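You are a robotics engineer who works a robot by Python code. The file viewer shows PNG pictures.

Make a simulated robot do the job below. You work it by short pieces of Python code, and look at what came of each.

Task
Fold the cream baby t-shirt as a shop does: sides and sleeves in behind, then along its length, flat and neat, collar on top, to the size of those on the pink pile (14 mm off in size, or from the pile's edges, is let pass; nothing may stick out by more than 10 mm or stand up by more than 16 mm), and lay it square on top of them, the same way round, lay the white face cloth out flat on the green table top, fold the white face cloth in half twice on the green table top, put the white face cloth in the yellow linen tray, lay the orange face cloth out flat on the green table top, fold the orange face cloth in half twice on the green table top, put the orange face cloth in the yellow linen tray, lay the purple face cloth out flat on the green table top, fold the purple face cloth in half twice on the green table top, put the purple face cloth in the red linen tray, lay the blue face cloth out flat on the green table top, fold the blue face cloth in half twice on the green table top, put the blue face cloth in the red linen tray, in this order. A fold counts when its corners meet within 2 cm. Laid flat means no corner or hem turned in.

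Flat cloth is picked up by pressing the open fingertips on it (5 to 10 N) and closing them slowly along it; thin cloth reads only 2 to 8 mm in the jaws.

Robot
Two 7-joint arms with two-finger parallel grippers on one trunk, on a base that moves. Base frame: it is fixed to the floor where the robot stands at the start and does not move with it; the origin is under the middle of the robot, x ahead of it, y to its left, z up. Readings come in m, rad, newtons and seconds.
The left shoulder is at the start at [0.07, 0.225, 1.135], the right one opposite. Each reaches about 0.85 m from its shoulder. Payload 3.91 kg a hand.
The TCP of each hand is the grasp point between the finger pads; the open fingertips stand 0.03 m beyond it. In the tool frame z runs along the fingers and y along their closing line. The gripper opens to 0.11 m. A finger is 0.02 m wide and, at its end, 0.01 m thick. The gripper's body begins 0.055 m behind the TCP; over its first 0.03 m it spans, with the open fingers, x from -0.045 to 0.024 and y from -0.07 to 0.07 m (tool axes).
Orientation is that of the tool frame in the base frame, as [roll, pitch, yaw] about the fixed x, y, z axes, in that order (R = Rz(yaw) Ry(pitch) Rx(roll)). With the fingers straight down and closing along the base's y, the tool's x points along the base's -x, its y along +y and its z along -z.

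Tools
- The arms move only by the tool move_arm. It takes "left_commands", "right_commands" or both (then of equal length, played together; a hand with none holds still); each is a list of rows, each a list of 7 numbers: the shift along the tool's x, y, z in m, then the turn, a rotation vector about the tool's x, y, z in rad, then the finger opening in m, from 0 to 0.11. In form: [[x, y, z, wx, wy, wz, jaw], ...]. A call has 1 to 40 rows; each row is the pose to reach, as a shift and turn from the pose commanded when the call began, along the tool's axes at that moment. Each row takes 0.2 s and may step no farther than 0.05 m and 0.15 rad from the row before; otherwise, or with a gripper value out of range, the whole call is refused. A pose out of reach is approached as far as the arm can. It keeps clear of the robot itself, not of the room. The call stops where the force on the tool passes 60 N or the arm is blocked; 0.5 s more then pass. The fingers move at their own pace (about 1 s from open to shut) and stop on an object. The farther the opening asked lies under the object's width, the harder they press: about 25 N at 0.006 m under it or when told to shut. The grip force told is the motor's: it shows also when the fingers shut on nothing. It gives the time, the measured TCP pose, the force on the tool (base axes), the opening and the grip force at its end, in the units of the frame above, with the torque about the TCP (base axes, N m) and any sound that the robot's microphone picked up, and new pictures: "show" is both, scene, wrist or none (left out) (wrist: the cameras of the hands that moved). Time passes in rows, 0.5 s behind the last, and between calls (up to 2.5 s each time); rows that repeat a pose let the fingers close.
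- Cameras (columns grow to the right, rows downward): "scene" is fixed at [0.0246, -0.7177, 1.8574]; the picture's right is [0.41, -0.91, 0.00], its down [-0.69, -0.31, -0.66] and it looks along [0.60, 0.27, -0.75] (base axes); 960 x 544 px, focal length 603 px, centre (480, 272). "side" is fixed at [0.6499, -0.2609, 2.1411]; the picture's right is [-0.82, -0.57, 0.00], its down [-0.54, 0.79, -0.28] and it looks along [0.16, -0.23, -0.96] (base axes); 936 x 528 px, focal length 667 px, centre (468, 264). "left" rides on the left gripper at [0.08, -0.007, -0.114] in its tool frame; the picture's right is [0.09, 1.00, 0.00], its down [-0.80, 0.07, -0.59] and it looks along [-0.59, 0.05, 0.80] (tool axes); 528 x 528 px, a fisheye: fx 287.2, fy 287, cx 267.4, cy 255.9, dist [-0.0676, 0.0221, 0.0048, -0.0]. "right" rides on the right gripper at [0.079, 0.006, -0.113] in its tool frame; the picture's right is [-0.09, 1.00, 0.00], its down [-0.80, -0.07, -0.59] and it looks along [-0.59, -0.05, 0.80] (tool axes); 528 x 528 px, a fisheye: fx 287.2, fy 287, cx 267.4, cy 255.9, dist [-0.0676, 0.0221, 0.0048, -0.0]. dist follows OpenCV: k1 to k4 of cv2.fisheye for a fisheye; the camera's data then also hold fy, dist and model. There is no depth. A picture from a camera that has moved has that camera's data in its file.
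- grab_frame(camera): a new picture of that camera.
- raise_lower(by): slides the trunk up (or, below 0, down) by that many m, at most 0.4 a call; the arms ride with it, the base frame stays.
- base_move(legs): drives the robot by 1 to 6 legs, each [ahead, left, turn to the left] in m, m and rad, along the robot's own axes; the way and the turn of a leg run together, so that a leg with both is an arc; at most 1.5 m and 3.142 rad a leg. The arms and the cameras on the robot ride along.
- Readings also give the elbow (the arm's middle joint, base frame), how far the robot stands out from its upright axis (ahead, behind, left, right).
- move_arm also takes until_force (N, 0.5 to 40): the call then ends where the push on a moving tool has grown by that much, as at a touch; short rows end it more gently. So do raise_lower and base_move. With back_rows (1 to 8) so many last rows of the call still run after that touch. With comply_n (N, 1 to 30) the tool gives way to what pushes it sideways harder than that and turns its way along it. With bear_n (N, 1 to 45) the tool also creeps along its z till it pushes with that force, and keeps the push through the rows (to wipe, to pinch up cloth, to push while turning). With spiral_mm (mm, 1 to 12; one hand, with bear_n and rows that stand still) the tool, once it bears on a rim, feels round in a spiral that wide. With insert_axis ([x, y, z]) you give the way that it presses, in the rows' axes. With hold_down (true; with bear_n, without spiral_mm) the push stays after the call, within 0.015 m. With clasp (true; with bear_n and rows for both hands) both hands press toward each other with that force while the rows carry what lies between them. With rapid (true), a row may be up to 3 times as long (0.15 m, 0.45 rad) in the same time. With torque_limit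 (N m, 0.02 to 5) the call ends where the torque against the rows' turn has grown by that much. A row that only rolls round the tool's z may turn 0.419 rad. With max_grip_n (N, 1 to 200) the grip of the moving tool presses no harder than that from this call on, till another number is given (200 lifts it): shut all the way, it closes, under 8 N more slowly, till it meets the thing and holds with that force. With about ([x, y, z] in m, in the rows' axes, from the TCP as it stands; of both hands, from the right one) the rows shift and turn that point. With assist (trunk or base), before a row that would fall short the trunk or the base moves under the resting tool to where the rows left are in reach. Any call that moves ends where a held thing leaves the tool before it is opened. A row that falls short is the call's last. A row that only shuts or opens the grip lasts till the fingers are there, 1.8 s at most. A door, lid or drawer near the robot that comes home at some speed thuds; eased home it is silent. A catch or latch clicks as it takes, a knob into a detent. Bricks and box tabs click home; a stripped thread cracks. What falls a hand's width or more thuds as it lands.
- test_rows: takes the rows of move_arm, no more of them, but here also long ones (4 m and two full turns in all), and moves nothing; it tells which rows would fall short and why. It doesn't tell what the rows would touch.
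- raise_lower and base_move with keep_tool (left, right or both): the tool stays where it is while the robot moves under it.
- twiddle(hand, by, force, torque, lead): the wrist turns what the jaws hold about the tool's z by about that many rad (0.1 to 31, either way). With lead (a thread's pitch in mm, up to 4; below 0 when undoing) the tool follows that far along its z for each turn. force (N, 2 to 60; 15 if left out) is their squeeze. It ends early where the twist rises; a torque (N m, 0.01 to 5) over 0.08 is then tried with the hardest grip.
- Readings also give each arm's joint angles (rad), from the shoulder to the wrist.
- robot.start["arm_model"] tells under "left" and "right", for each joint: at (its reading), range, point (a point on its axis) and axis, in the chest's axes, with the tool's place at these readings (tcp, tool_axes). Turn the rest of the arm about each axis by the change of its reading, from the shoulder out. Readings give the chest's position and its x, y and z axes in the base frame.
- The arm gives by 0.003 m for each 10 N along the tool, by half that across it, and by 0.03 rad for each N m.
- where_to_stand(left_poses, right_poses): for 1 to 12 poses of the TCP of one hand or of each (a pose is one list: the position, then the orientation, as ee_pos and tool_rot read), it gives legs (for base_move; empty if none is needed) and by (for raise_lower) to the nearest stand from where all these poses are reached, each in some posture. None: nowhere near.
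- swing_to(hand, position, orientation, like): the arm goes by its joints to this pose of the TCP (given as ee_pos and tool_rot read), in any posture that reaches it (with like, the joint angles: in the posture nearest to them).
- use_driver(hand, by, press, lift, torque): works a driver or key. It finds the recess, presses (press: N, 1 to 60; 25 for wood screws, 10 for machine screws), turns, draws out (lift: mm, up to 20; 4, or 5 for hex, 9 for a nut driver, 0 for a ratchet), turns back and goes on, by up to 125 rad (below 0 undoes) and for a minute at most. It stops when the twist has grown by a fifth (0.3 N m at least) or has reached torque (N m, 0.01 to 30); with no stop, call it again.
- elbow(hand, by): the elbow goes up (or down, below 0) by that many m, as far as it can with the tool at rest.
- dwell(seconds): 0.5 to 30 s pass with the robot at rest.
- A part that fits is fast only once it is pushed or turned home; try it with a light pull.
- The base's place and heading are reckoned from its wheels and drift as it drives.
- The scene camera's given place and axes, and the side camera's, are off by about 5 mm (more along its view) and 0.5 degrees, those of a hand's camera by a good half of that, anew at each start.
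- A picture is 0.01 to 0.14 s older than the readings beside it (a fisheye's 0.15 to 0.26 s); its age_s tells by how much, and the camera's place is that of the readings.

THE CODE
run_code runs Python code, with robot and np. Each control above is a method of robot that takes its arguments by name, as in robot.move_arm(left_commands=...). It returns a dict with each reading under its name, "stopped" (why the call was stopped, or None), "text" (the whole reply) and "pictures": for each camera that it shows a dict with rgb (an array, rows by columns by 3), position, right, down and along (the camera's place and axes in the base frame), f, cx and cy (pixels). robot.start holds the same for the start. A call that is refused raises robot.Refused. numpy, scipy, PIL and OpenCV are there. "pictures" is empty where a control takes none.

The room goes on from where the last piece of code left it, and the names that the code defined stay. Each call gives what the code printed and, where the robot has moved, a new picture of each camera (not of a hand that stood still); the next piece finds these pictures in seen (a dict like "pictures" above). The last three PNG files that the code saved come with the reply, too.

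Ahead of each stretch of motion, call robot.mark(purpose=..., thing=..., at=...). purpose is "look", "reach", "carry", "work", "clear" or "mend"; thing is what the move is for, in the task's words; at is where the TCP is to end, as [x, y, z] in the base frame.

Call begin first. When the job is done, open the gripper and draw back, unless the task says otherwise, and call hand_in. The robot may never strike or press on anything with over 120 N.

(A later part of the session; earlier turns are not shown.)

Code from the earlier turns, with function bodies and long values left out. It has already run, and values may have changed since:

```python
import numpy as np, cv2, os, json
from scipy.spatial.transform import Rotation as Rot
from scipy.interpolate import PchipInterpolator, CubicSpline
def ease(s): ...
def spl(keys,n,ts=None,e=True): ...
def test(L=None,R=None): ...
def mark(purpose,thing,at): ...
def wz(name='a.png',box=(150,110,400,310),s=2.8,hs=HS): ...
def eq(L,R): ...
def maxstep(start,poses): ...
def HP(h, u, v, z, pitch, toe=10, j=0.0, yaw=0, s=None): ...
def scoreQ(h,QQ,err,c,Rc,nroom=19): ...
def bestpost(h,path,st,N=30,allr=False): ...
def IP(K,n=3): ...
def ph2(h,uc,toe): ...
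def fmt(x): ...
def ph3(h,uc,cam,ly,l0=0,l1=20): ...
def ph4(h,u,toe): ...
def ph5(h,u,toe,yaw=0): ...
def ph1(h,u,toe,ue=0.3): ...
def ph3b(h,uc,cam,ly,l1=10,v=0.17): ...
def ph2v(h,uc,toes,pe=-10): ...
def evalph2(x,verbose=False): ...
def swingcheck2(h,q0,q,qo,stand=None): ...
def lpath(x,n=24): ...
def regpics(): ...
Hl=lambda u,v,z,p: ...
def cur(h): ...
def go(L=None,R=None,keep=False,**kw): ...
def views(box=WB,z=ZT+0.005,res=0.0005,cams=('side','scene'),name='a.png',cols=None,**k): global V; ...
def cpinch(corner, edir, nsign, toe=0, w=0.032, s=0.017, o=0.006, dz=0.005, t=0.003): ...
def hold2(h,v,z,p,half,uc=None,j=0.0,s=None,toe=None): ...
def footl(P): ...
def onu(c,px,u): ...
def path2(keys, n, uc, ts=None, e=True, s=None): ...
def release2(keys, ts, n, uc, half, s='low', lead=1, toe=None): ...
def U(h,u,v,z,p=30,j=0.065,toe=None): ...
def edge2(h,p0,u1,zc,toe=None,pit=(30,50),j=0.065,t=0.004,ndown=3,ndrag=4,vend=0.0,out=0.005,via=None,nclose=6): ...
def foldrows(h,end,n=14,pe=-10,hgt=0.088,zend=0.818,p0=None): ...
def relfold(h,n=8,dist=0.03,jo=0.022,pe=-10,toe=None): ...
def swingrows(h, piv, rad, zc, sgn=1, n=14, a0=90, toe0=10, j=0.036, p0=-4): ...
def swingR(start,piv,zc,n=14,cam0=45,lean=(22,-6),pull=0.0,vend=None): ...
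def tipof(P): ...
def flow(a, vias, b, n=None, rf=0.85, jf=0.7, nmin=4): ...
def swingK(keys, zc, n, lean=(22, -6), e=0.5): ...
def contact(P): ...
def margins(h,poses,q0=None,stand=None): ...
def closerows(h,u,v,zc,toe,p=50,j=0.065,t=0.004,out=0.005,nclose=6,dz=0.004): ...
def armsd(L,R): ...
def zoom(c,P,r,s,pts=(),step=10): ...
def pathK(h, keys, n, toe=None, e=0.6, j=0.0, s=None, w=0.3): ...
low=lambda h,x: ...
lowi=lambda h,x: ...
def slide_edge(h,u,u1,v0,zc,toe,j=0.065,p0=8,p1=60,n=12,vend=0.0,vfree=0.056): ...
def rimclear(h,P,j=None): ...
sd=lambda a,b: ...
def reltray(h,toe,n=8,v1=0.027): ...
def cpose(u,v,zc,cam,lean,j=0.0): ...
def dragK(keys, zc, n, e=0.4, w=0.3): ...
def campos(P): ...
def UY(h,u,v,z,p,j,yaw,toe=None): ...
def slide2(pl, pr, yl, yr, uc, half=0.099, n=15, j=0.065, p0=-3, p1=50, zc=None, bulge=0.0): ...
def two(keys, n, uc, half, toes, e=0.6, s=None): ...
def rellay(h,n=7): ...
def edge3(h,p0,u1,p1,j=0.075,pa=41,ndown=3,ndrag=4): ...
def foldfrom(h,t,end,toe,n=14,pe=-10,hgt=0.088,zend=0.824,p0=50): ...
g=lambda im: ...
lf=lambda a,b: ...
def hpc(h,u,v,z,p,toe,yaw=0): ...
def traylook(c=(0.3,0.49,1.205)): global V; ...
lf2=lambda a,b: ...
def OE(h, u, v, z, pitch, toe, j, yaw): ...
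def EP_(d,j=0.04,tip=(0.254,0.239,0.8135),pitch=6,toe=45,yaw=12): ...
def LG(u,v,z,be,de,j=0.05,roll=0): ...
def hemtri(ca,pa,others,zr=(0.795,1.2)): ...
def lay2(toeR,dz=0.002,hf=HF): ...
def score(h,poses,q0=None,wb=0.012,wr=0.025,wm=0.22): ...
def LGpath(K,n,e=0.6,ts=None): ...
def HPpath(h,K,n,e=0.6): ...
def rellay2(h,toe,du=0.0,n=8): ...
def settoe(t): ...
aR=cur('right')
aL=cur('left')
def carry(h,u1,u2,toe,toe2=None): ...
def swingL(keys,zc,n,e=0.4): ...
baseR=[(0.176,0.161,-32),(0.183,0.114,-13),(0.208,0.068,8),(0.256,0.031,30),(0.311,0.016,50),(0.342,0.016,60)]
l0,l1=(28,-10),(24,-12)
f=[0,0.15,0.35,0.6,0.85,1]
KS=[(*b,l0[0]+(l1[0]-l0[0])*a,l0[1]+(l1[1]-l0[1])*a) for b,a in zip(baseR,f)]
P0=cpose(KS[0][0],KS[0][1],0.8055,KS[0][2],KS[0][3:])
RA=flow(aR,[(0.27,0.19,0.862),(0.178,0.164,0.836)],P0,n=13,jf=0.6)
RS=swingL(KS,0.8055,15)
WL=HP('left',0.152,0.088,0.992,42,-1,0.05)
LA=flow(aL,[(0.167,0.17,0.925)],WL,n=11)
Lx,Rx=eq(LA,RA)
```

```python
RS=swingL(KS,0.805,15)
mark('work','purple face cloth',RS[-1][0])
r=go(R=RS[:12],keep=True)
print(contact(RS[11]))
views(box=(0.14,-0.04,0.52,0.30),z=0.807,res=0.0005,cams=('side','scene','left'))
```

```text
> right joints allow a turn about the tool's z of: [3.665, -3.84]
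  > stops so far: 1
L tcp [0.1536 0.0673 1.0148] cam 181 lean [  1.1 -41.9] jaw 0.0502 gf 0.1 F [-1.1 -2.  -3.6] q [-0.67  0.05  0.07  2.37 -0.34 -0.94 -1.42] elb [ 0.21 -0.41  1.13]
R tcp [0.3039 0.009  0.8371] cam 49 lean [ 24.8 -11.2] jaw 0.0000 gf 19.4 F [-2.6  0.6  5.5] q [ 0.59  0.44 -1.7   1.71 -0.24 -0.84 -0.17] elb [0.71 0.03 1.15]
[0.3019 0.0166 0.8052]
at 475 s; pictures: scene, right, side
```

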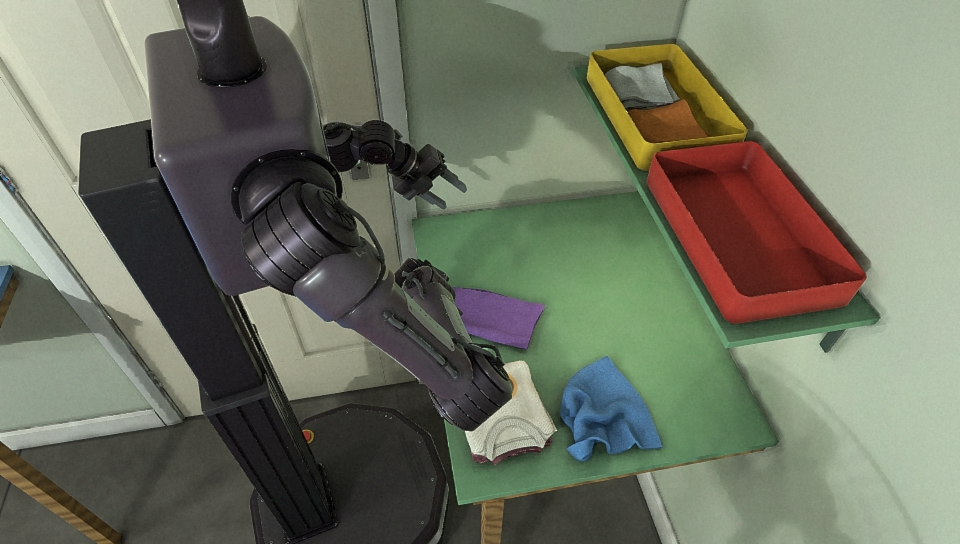

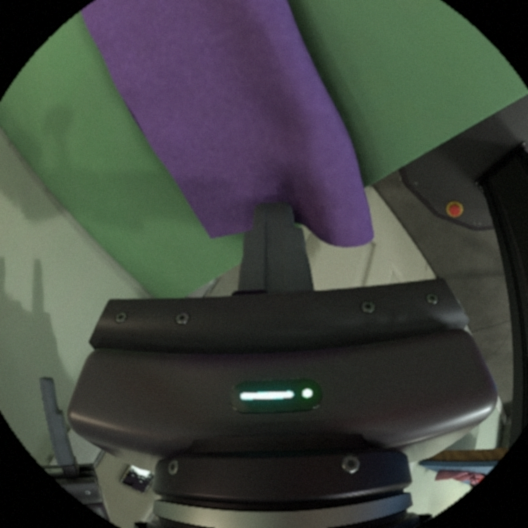

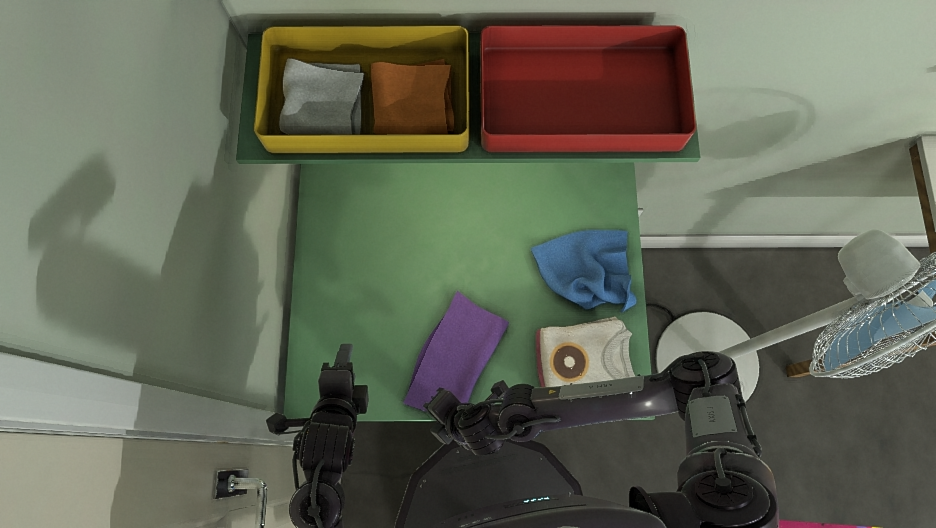

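```python
views(box=(0.18,-0.06,0.50,0.30),z=0.807,res=0.0005,cams=('side','left','right'))
```

```text
at 475 s; pictures: a.png
```

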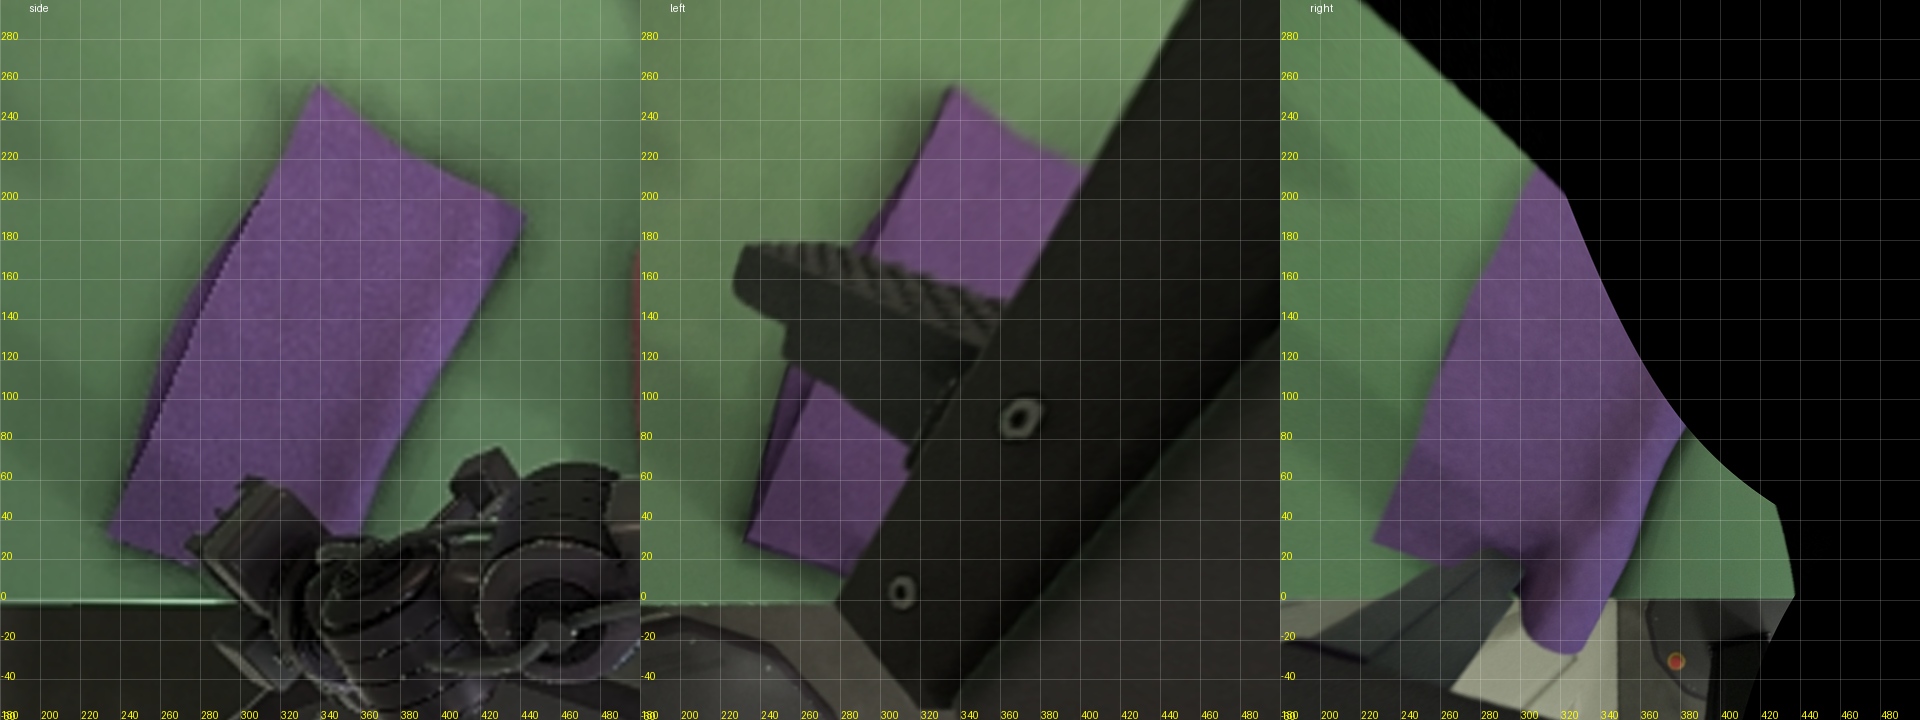

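```python
K=[(0.3019,0.0166,47.5,24.8,-11.6),(0.34,0.010,61,24,-13),(0.374,0.008,73,24,-14)]
RS2=swingL(K,0.805,6,e=0.5);print(margins('right',RS2),maxstep(cur('right'),RS2))
mark('work','purple face cloth',RS2[-1][0])
r=go(R=RS2,keep=True)
views(box=(0.20,-0.06,0.52,0.30),z=0.807,res=0.0005,cams=('side','left','right'))
```

```text
mar 0.56@5 j2 body 0.056@0 err 0.000 pile 0.041 q [ 0.77  0.62 -2.    1.86 -0.05 -0.8  -0.58] 0.6652684964355586
  > right joints allow a turn about the tool's z of: [5.236, -2.967]
  > stops so far: 1
L tcp [0.1542 0.0675 1.0149] cam 181 lean [  1.1 -41.9] jaw 0.0502 gf 0.0 F [-1.  -2.  -3.4] q [-0.67  0.05  0.07  2.37 -0.34 -0.94 -1.42] elb [ 0.21 -0.41  1.13]
R tcp [0.3816 0.0087 0.8366] cam 71 lean [ 24.  -13.3] jaw 0.0000 gf 19.9 F [-1.7  0.1  2.4] q [ 0.78  0.61 -2.02  1.86 -0.04 -0.81 -0.57] elb [0.75 0.06 1.19]
at 477 s; pictures: scene, right, side, a.png
```

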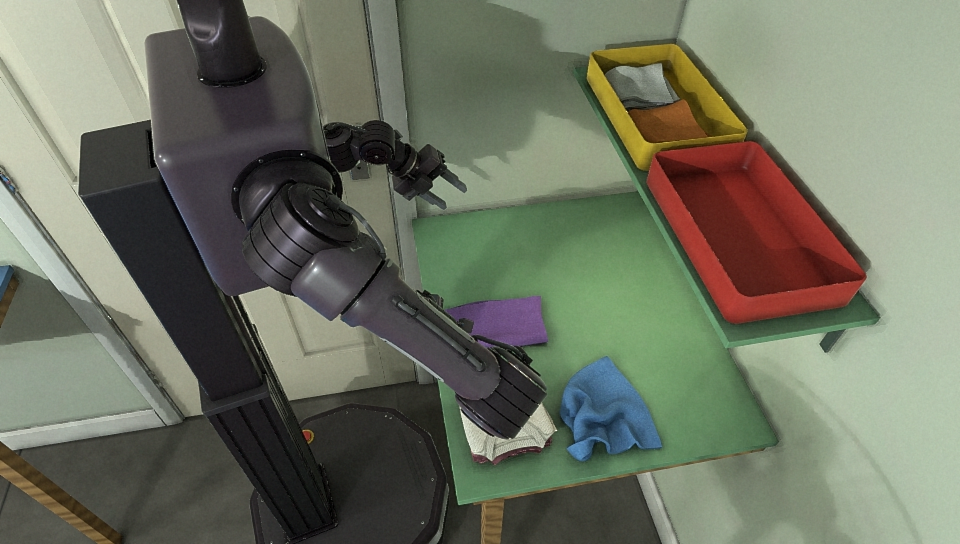

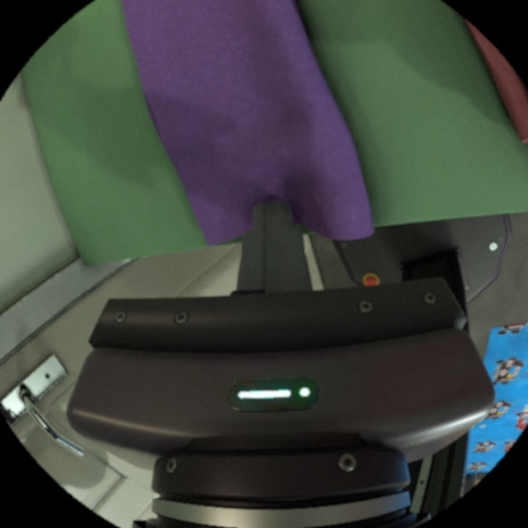

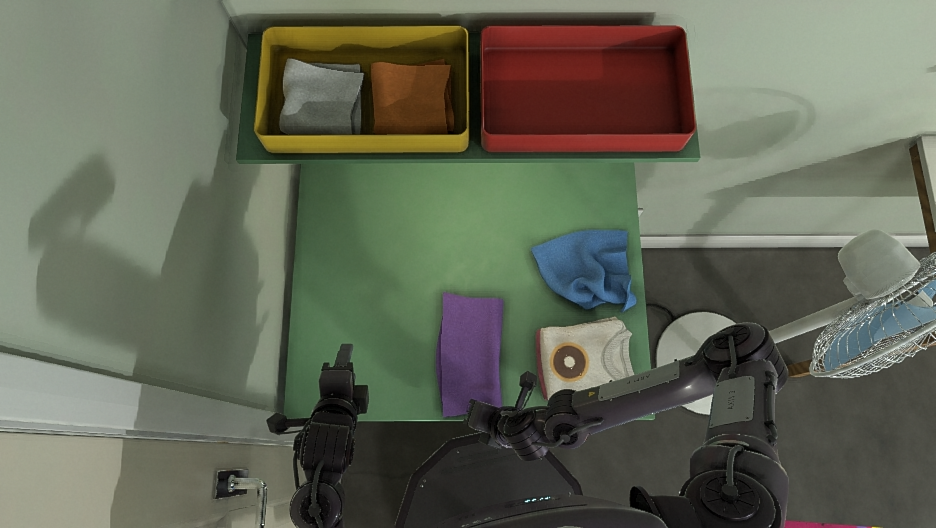

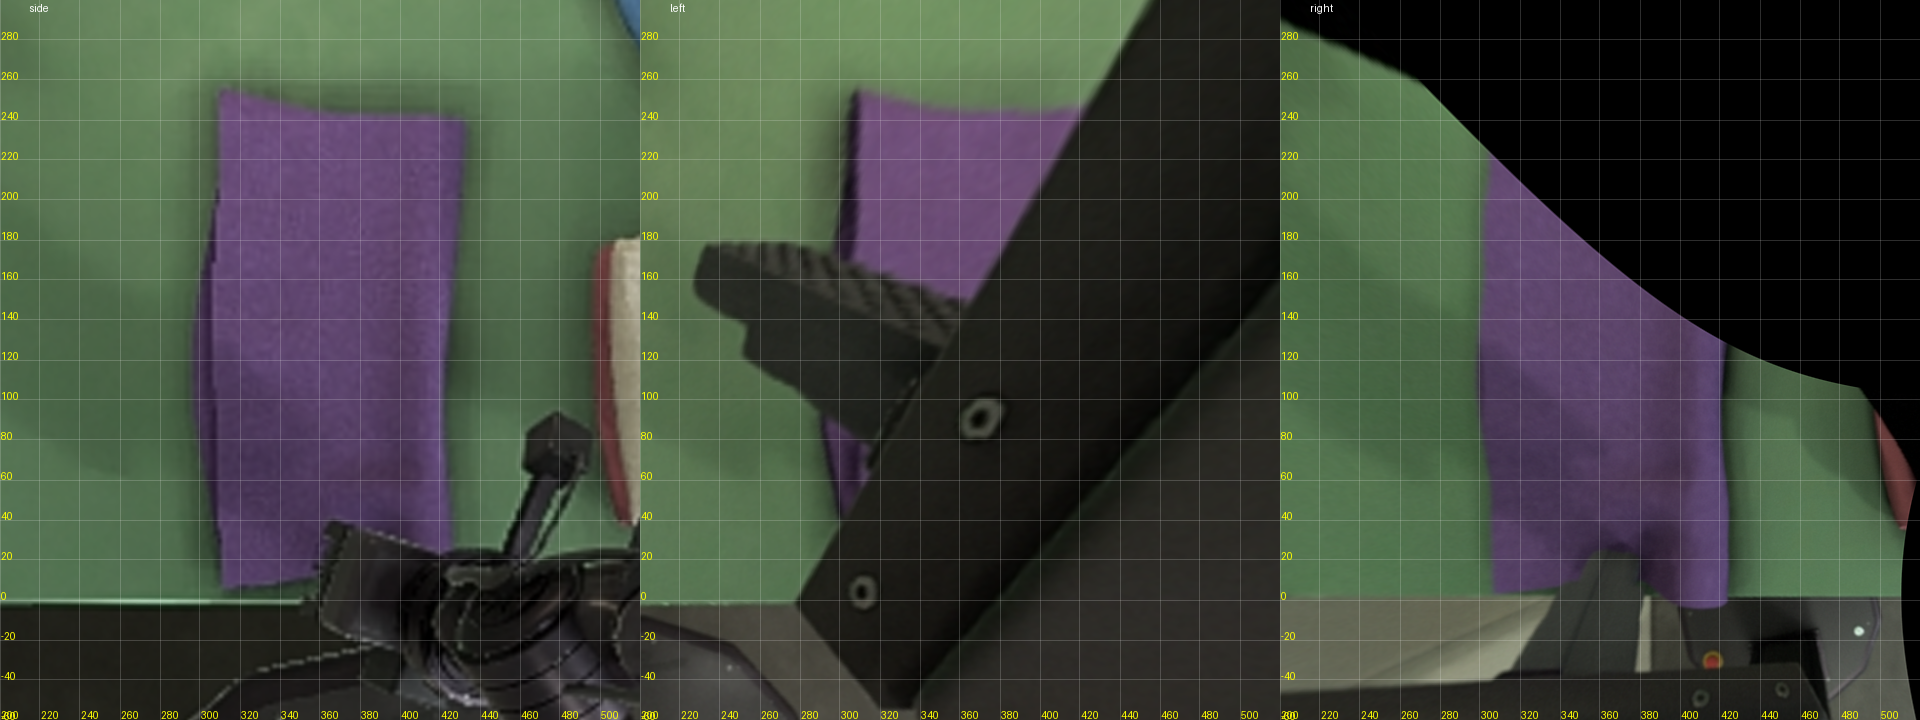

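```python
aR=cur('right');t0=tipof(aR);ug=0.368
def grip2(toe,p1,mid):
    zc=0.8045+0.01*np.sin(np.radians(toe))
    M=HP('right',t0[0]+0.002,0.002,0.842,mid[0],mid[1],0.035,mid[2])
    K=[aR,(aR[0]+[0,0,0.016],aR[1],0.004),M,U('right',ug,0.031,zc+0.032,40,0.075,toe),U('right',ug,0.034,zc+0.008,42,0.075,toe),U('right',ug,0.034,zc,41,0.075,toe)]
    A=spl(K,14,ts=[0,0.1,0.45,0.76,0.92,1],e=False)
    B=[]
    for i in range(1,6):
        s=ease(i/5);B.append(U('right',ug,0.034*(1-s),zc,41+(p1-41)*s,0.075-0.017*s**2,toe))
    C=closerows('right',ug,0,zc,toe,p=p1,j=0.058,t=0.007,dz=0.004,out=0.004)
    F=foldfrom('right',tipof(C[-1]),(ug,0.18),toe,16,pe=-12,zend=0.831,p0=p1)
    return A,B,C,F
for toe in(24,28):
  for mid in[(25,15,35),(35,12,45),(15,25,25),(40,20,30),(30,30,15),(45,5,55)]:
    A,B,C,F=grip2(toe,55,mid)
    print(toe,mid,margins('right',A+B),'|',margins('right',A+B+C+F),round(maxstep(aR,A+B),2))
```

```text
24 (25, 15, 35) mar 0.10@18 j4 body 0.040@7 err 0.000 pile 0.045 q [ 0.21  0.26 -2.12  1.27  1.37 -0.61 -0.53] | mar 0.08@27 j4 body 0.025@34 err 0.000 pile 0.035 q [ 0.76  0.44 -1.21  1.18 -1.08 -0.17  0.69] 1.25
24 (35, 12, 45) mar 0.13@18 j4 body 0.046@18 err 0.000 pile 0.043 q [ 0.17  0.28 -2.06  1.27  1.34 -0.56 -0.55] | mar 0.11@25 j4 body 0.024@34 err 0.000 pile 0.035 q [ 0.7   0.42 -1.1   1.16 -1.13 -0.24  0.64] 1.46
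24 (15, 25, 25) mar 0.12@18 j4 body 0.044@7 err 0.000 pile 0.039 q [ 0.17  0.28 -2.06  1.27  1.34 -0.56 -0.55] | mar 0.11@28 j4 body 0.024@34 err 0.000 pile 0.035 q [ 0.7   0.42 -1.11  1.17 -1.12 -0.23  0.64] 1.69
24 (40, 20, 30) mar 0.13@18 j4 body 0.046@18 err 0.000 pile 0.034 q [ 0.16  0.28 -2.04  1.28  1.34 -0.55 -0.56] | mar 0.11@24 j4 body 0.024@34 err 0.000 pile 0.034 q [ 0.69  0.42 -1.08  1.16 -1.14 -0.25  0.63] 1.32
24 (30, 30, 15) mar 0.13@18 j4 body 0.046@18 err 0.000 pile 0.027 q [ 0.16  0.28 -2.04  1.28  1.33 -0.55 -0.56] | mar 0.11@24 j4 body 0.024@34 err 0.000 pile 0.027 q [ 0.68  0.41 -1.07  1.16 -1.14 -0.26  0.62] 1.8
24 (45, 5, 55) mar 0.13@18 j4 body 0.046@18 err 0.000 pile 0.039 q [ 0.16  0.28 -2.05  1.28  1.34 -0.55 -0.56] | mar 0.11@24 j4 body 0.024@34 err 0.000 pile 0.035 q [ 0.69  0.42 -1.09  1.16 -1.13 -0.25  0.63] 1.74
28 (25, 15, 35) mar 0.16@18 j4 body 0.041@7 err 0.000 pile 0.045 q [ 0.21  0.31 -2.1   1.3   1.31 -0.52 -0.5 ] | mar 0.14@24 j4 body 0.028@34 err 0.000 pile 0.025 q [ 0.83  0.5  -1.39  1.23 -0.94 -0.02  0.76] 1.21
28 (35, 12, 45) mar 0.18@18 j4 body 0.047@6 err 0.000 pile 0.039 q [ 0.18  0.32 -2.05  1.3   1.29 -0.48 -0.52] | mar 0.16@24 j4 body 0.027@34 err 0.000 pile 0.025 q [ 0.79  0.5  -1.32  1.22 -0.97 -0.05  0.72] 1.39
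28 (15, 25, 25) mar 0.19@18 j4 body 0.047@7 err 0.000 pile 0.036 q [ 0.16  0.33 -2.02  1.31  1.27 -0.46 -0.54] | mar 0.18@24 j4 body 0.026@34 err 0.000 pile 0.025 q [ 0.76  0.49 -1.27  1.21 -1.   -0.08  0.7 ] 1.69
28 (40, 20, 30) mar 0.18@18 j4 body 0.048@18 err 0.000 pile 0.035 q [ 0.18  0.32 -2.05  1.3   1.29 -0.48 -0.52] | mar 0.16@24 j4 body 0.027@34 err 0.000 pile 0.025 q [ 0.79  0.5  -1.32  1.22 -0.97 -0.05  0.72] 1.32
28 (30, 30, 15) mar 0.19@18 j4 body 0.049@18 err 0.000 pile 0.027 q [ 0.16  0.33 -2.03  1.31  1.28 -0.46 -0.53] | mar 0.17@24 j4 body 0.027@34 err 0.000 pile 0.025 q [ 0.77  0.49 -1.29  1.22 -0.99 -0.07  0.71] 1.8
28 (45, 5, 55) mar 0.17@18 j4 body 0.048@18 err 0.000 pile 0.035 q [ 0.18  0.32 -2.06  1.3   1.29 -0.49 -0.52] | mar 0.16@24 j4 body 0.027@34 err 0.000 pile 0.025 q [ 0.8   0.5  -1.33  1.22 -0.97 -0.05  0.73] 1.67
at 477 s; pictures: none, as the robot has not moved
```

```python
def fingerclear(P,top=0.808):
    o=[]
    for p,R,j in P:
        pts=np.array([p+R@np.array([x,sg*y,0.03-s]) for x in(-.01,.01) for sg in(1,-1) for s,w in((0,.0085),(.02,.015),(.05,.02)) for y in(j/2,j/2+w)])
        d=np.where(pts[:,2]>top,np.hypot(np.maximum(-pts[:,1],0),pts[:,2]-top),np.where(pts[:,1]<0,-pts[:,1],np.maximum(pts[:,2]-top,-pts[:,1])));o.append(d.min())
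    return np.round(o,3)
toe=27;zc=0.8045+0.01*np.sin(np.radians(toe));p1=55
b=U('right',ug,0.034,zc+0.010,42,0.075,toe)
n=13;rv=Rot.from_matrix(b[1]@aR[1].T).as_rotvec();A=[]
up0=aR[0]+aR[1]@np.array([0,0,0.03]);K=np.array([up0,up0+[0.001,0.003,0.02],(ug,0.028,0.838),(ug,0.034,zc+0.010)]);f=PchipInterpolator([0,0.18,0.62,1],K)
for i in range(1,n+1):
    t=i/n;r_=np.clip((t-0.04)/0.86,0,1);r_=0.35*ease(r_)+0.65*r_;R=Rot.from_rotvec(rv*r_).as_matrix()@aR[1];j=0.075*np.clip((t-0.15)/0.6,0,1)
    A.append((f(t)-R@np.array([0,-j/2,0.03]),R,j))
A+=[U('right',ug,0.034,zc+0.003,41,0.075,toe),U('right',ug,0.034,zc,41,0.075,toe)]
A2=[(p,R,A[min(i+1,len(A)-1)][2]) for i,(p,R,j) in enumerate(A)]
B=[U('right',ug,0.034*(1-ease(i/5)),zc,41+(p1-41)*ease(i/5),0.075-0.017*ease(i/5)**2,toe) for i in range(1,6)]
print(np.round(A[n-1][0]-b[0],4),fingerclear(A),maxstep(aR,A+B),margins('right',A+B),test(R=A2+B),sep='\n')
```

```text
[0. 0. 0.]
[ 0.007  0.015  0.013  0.009  0.004 -0.002 -0.002  0.006  0.014  0.02   0.019  0.014  0.008  0.001 -0.002]
0.8181350186436377
mar 0.14@19 j4 body 0.047@19 err 0.000 pile 0.033 q [ 0.21  0.3  -2.11  1.29  1.32 -0.54 -0.5 ]
every row is in reach
at 477 s; pictures: scene, side
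```

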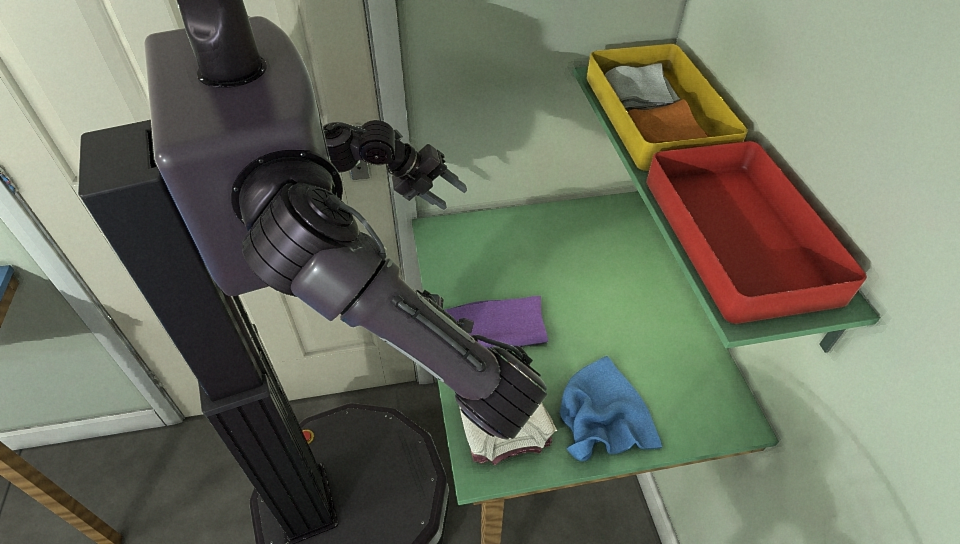

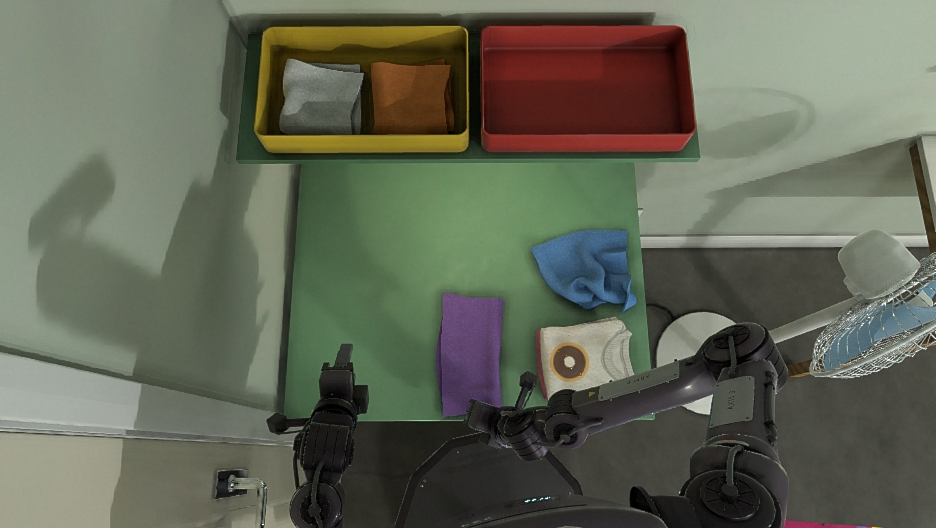

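```python
def regrip(aR,ug,vp,zc,toe,n=13):
    b=U('right',ug,vp,zc+0.010,42,0.075,toe);rv=Rot.from_matrix(b[1]@aR[1].T).as_rotvec();A=[]
    up0=tipof(aR);K=np.array([up0,up0+[0.0,-0.001,0.023],(ug,0.010,0.853),(ug,vp,zc+0.010)]);f=PchipInterpolator([0,0.18,0.54,1],K)
    for i in range(1,n+1):
        t=i/n;r_=np.clip((t-0.04)/0.86,0,1);r_=0.35*ease(r_)+0.65*r_;R=Rot.from_rotvec(rv*r_).as_matrix()@aR[1];j=0.075*np.clip((t-0.15)/0.6,0,1)
        A.append((f(t)-R@np.array([0,-j/2,0.03]),R,j))
    A+=[U('right',ug,vp,zc+0.003,41,0.075,toe),U('right',ug,vp,zc,41,0.075,toe)]
    return A,[(p,R,A[min(i+1,len(A)-1)][2]) for i,(p,R,j) in enumerate(A)]
A,A2=regrip(aR,ug,0.034,zc,toe)
fc=fingerclear(A);print(fc,maxstep(aR,A+B),margins('right',A+B),sep='\n')
if fc[1:13].min()>0.006:
    mark('reach','purple face cloth',B[-1][0])
    r=go(R=A2,keep=True)
    wz('b.png',hs=('right',))
    views(box=(0.26,-0.06,0.48,0.10),z=0.807,res=0.0003,cams=('side','right'))
```

```text
[ 0.008  0.017  0.018  0.019  0.017  0.017  0.019  0.023  0.03   0.034  0.027  0.018  0.008  0.001 -0.002]
0.8181350186436377
mar 0.13@19 j4 body 0.043@4 err 0.000 pile 0.045 q [ 0.22  0.29 -2.13  1.29  1.33 -0.56 -0.5 ]
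  > right joints allow a turn about the tool's z of: [4.538, -2.967]
  > stops so far: 1
L tcp [0.1542 0.0673 1.015 ] cam 181 lean [  1.1 -41.9] jaw 0.0502 gf 0.0 F [-1.4 -2.  -3.4] q [-0.67  0.05  0.07  2.37 -0.34 -0.94 -1.42] elb [ 0.21 -0.41  1.13]
R tcp [ 0.3818 -0.0121  0.8048] cam 18 lean [ 27.  -35.9] jaw 0.0750 gf 0.3 F [1.5 0.4 2. ] q [ 0.37  0.45 -2.07  1.56  1.   -0.69 -0.3 ] elb [ 0.73 -0.03  1.12]
at 480 s; pictures: scene, right, side, b.png, a.png
```

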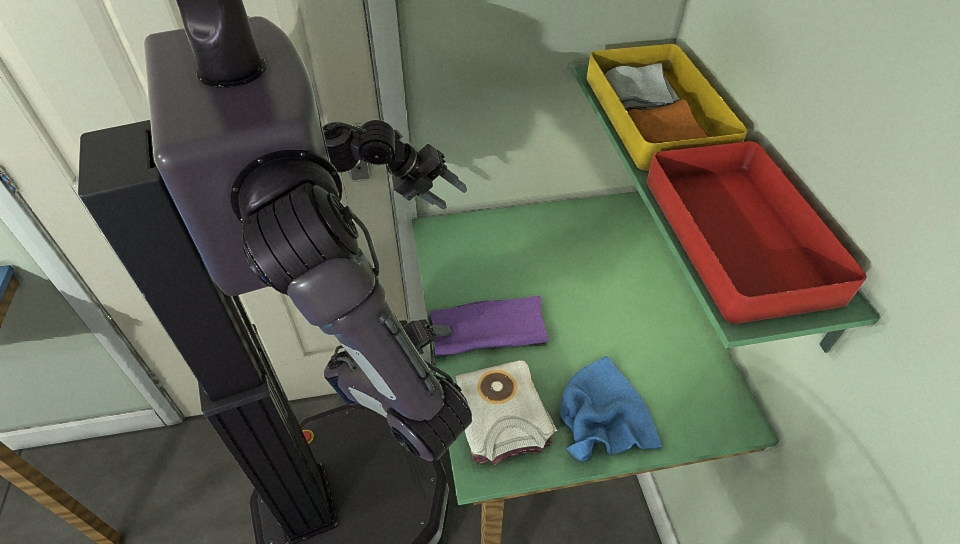

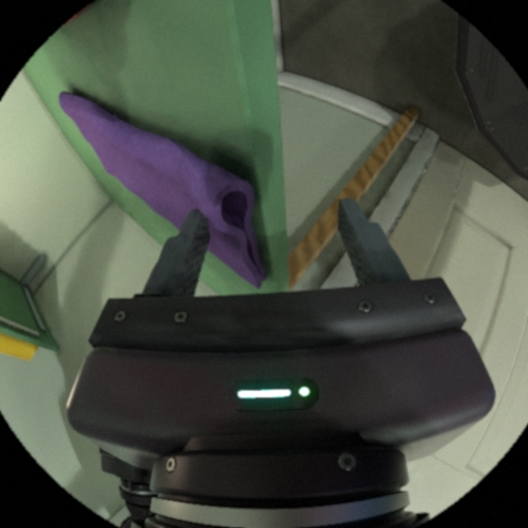

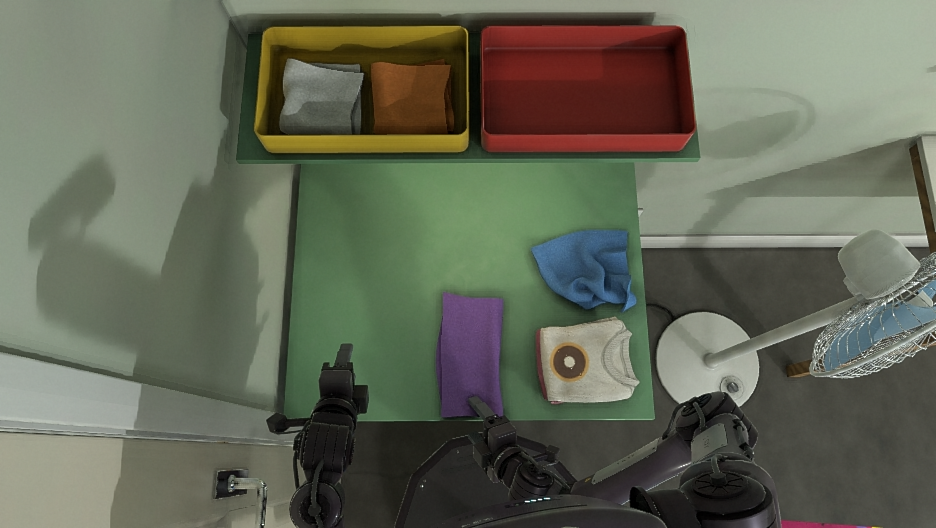

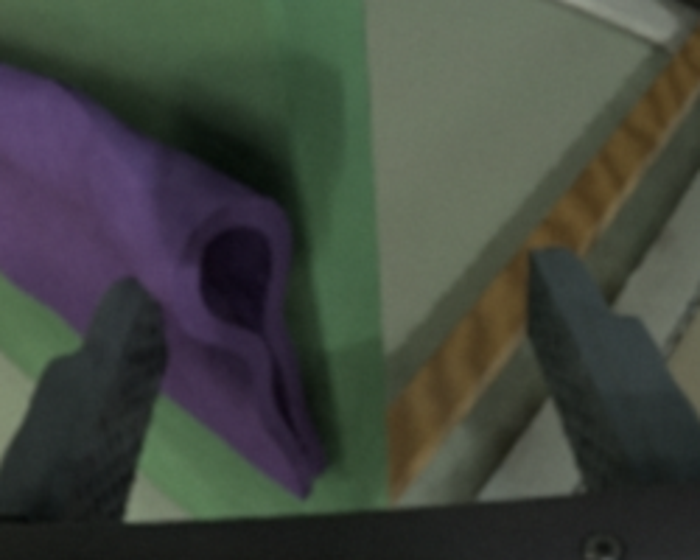

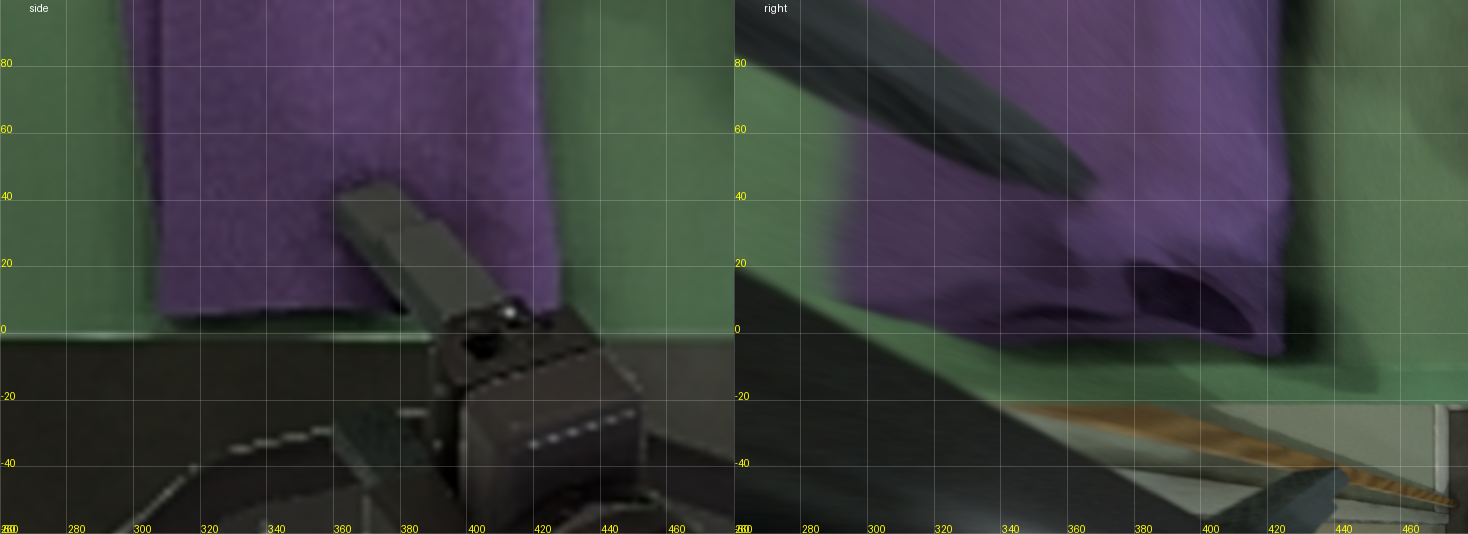

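```python
zc2=zc-0.0012
B=[U('right',ug,0.034-0.032*ease(i/5),zc2,41+(p1-41)*ease(i/5),0.075-0.019*ease(i/5)**2,toe) for i in range(1,6)]
r=go(R=B,keep=True)
wz('b.png',hs=('right',))
views(box=(0.26,-0.06,0.48,0.26),z=0.807,res=0.0004,cams=('side','scene','left'))
```

```text
> right joints allow a turn about the tool's z of: [4.538, -2.618]
  > stops so far: 1
L tcp [0.1541 0.0675 1.0148] cam 181 lean [  1.1 -41.9] jaw 0.0502 gf 0.0 F [-1.3 -2.  -3.4] q [-0.67  0.05  0.07  2.37 -0.34 -0.94 -1.41] elb [ 0.21 -0.41  1.13]
R tcp [ 0.3824 -0.0364  0.8004] cam 23 lean [ 26.9 -46.8] jaw 0.0564 gf 1.2 F [0.1 2.  2.7] q [ 0.18  0.31 -2.06  1.3   1.31 -0.51 -0.53] elb [ 0.7  -0.09  1.09]
at 482 s; pictures: scene, right, side, b.png, a.png
```

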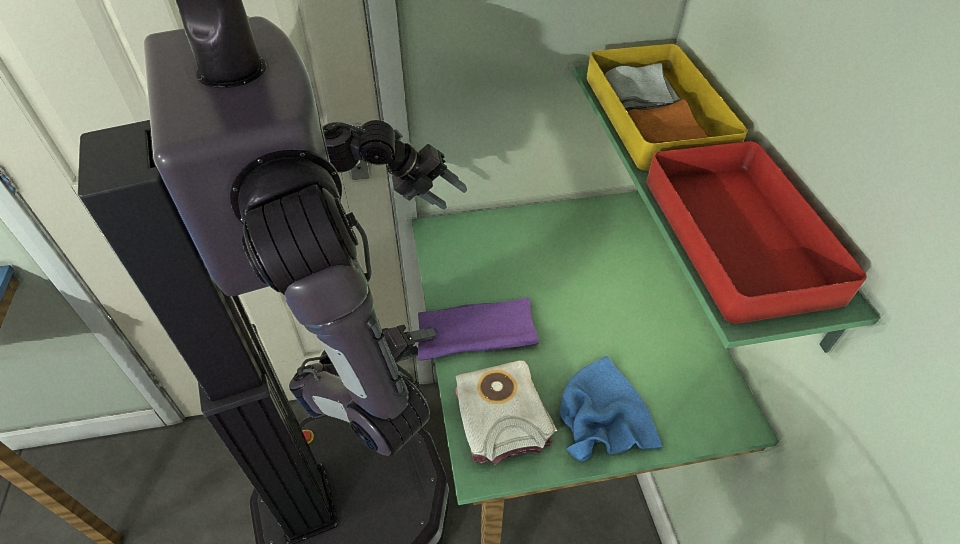

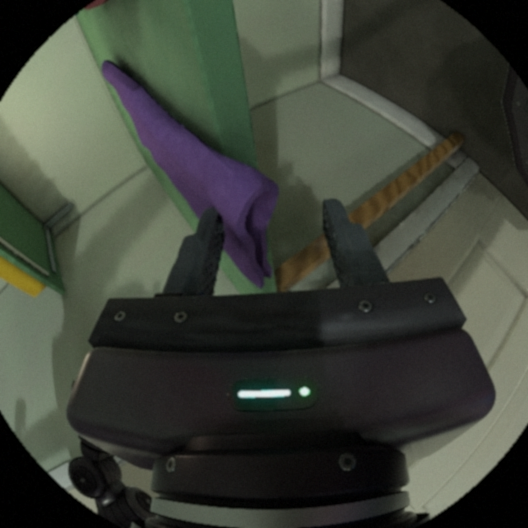

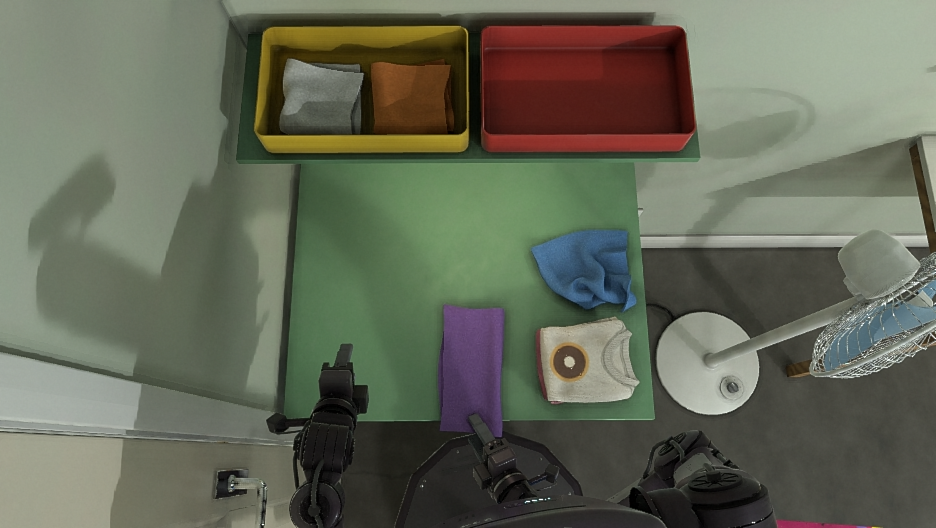

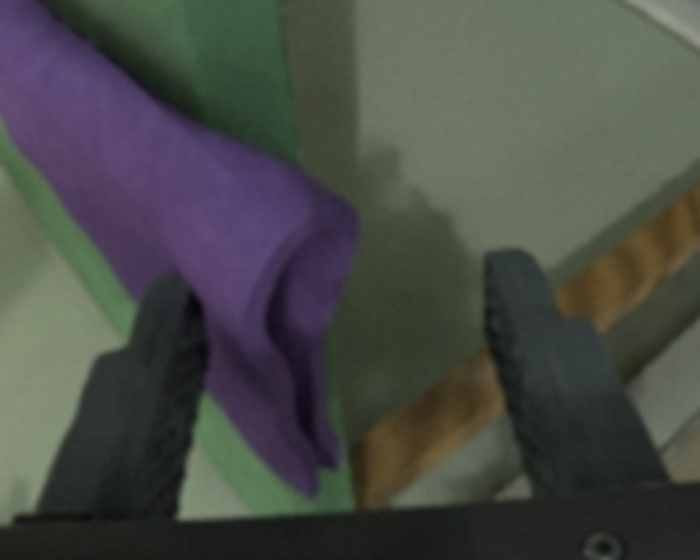

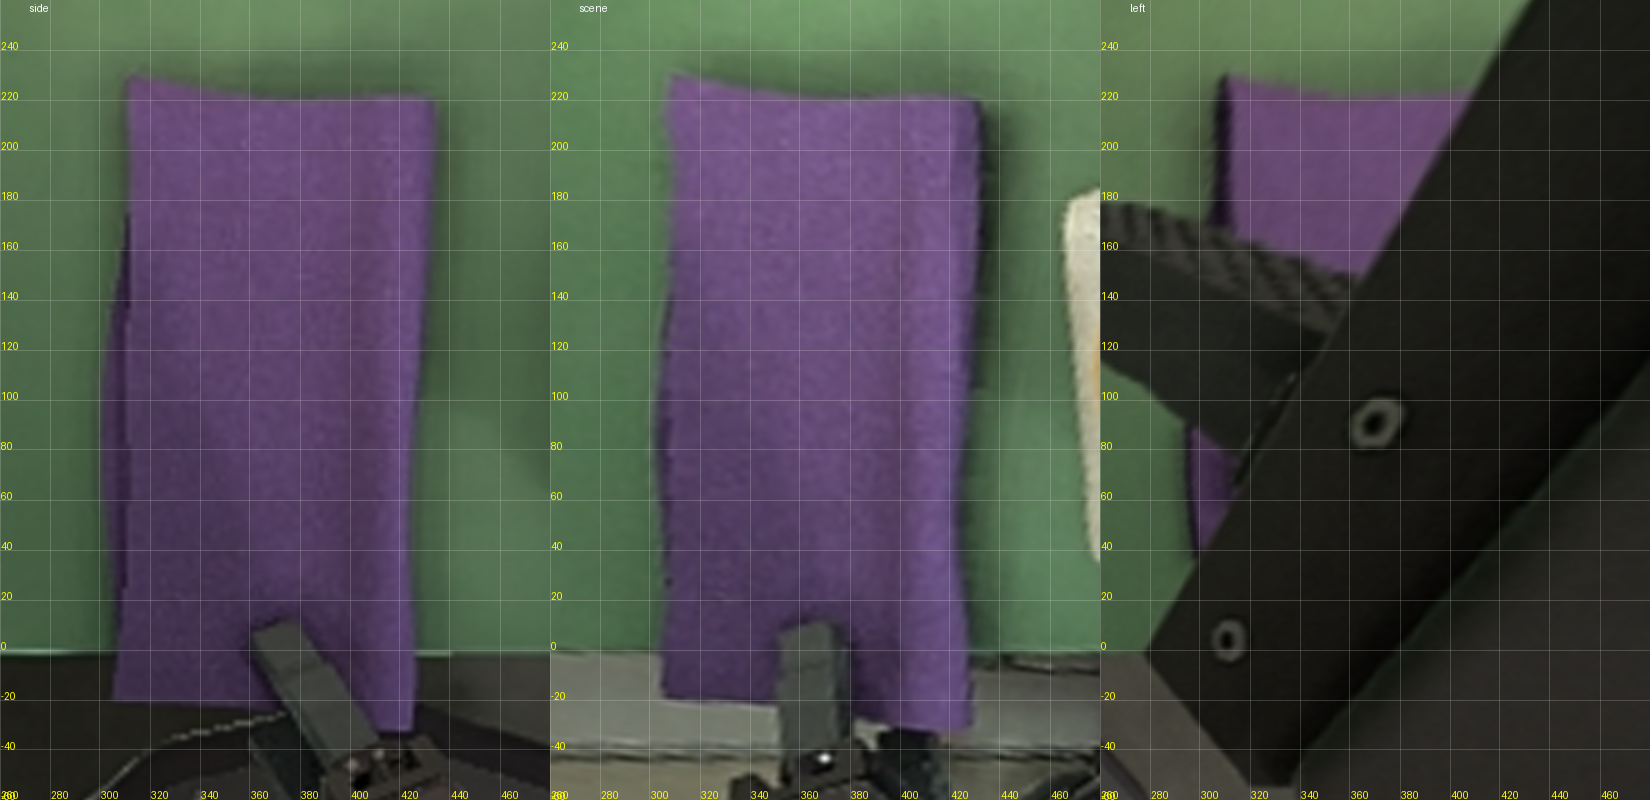

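```python
C=closerows('right',ug,0.002,zc2,toe,p=p1,j=0.056,t=0.007,dz=0.004,out=0.005)[:-1]
r=go(R=C)
wz('b.png',hs=('right',))
views(box=(0.26,-0.06,0.48,0.26),z=0.807,res=0.0004,cams=('side','scene','left'))
print(tipof(cur('right')))
```

```text
> right joints allow a turn about the tool's z of: [4.538, -2.443]
  > stops so far: 1
L tcp [0.1541 0.0675 1.0149] cam 181 lean [  1.1 -41.9] jaw 0.0502 gf 0.1 F [-1.  -1.5 -3.7] q [-0.67  0.05  0.07  2.37 -0.34 -0.94 -1.42] elb [ 0.21 -0.41  1.13]
R tcp [ 0.3824 -0.0274  0.8242] cam 23 lean [ 27.1 -46.6] jaw 0.0053 gf 24.5 F [ 0.3 -0.4 -1. ] q [ 0.12  0.4  -1.91  1.45  1.25 -0.43 -0.66] elb [ 0.73 -0.1   1.1 ]
[ 0.3688 -0.0056  0.8088]
at 484 s; pictures: scene, right, side, b.png, a.png
```

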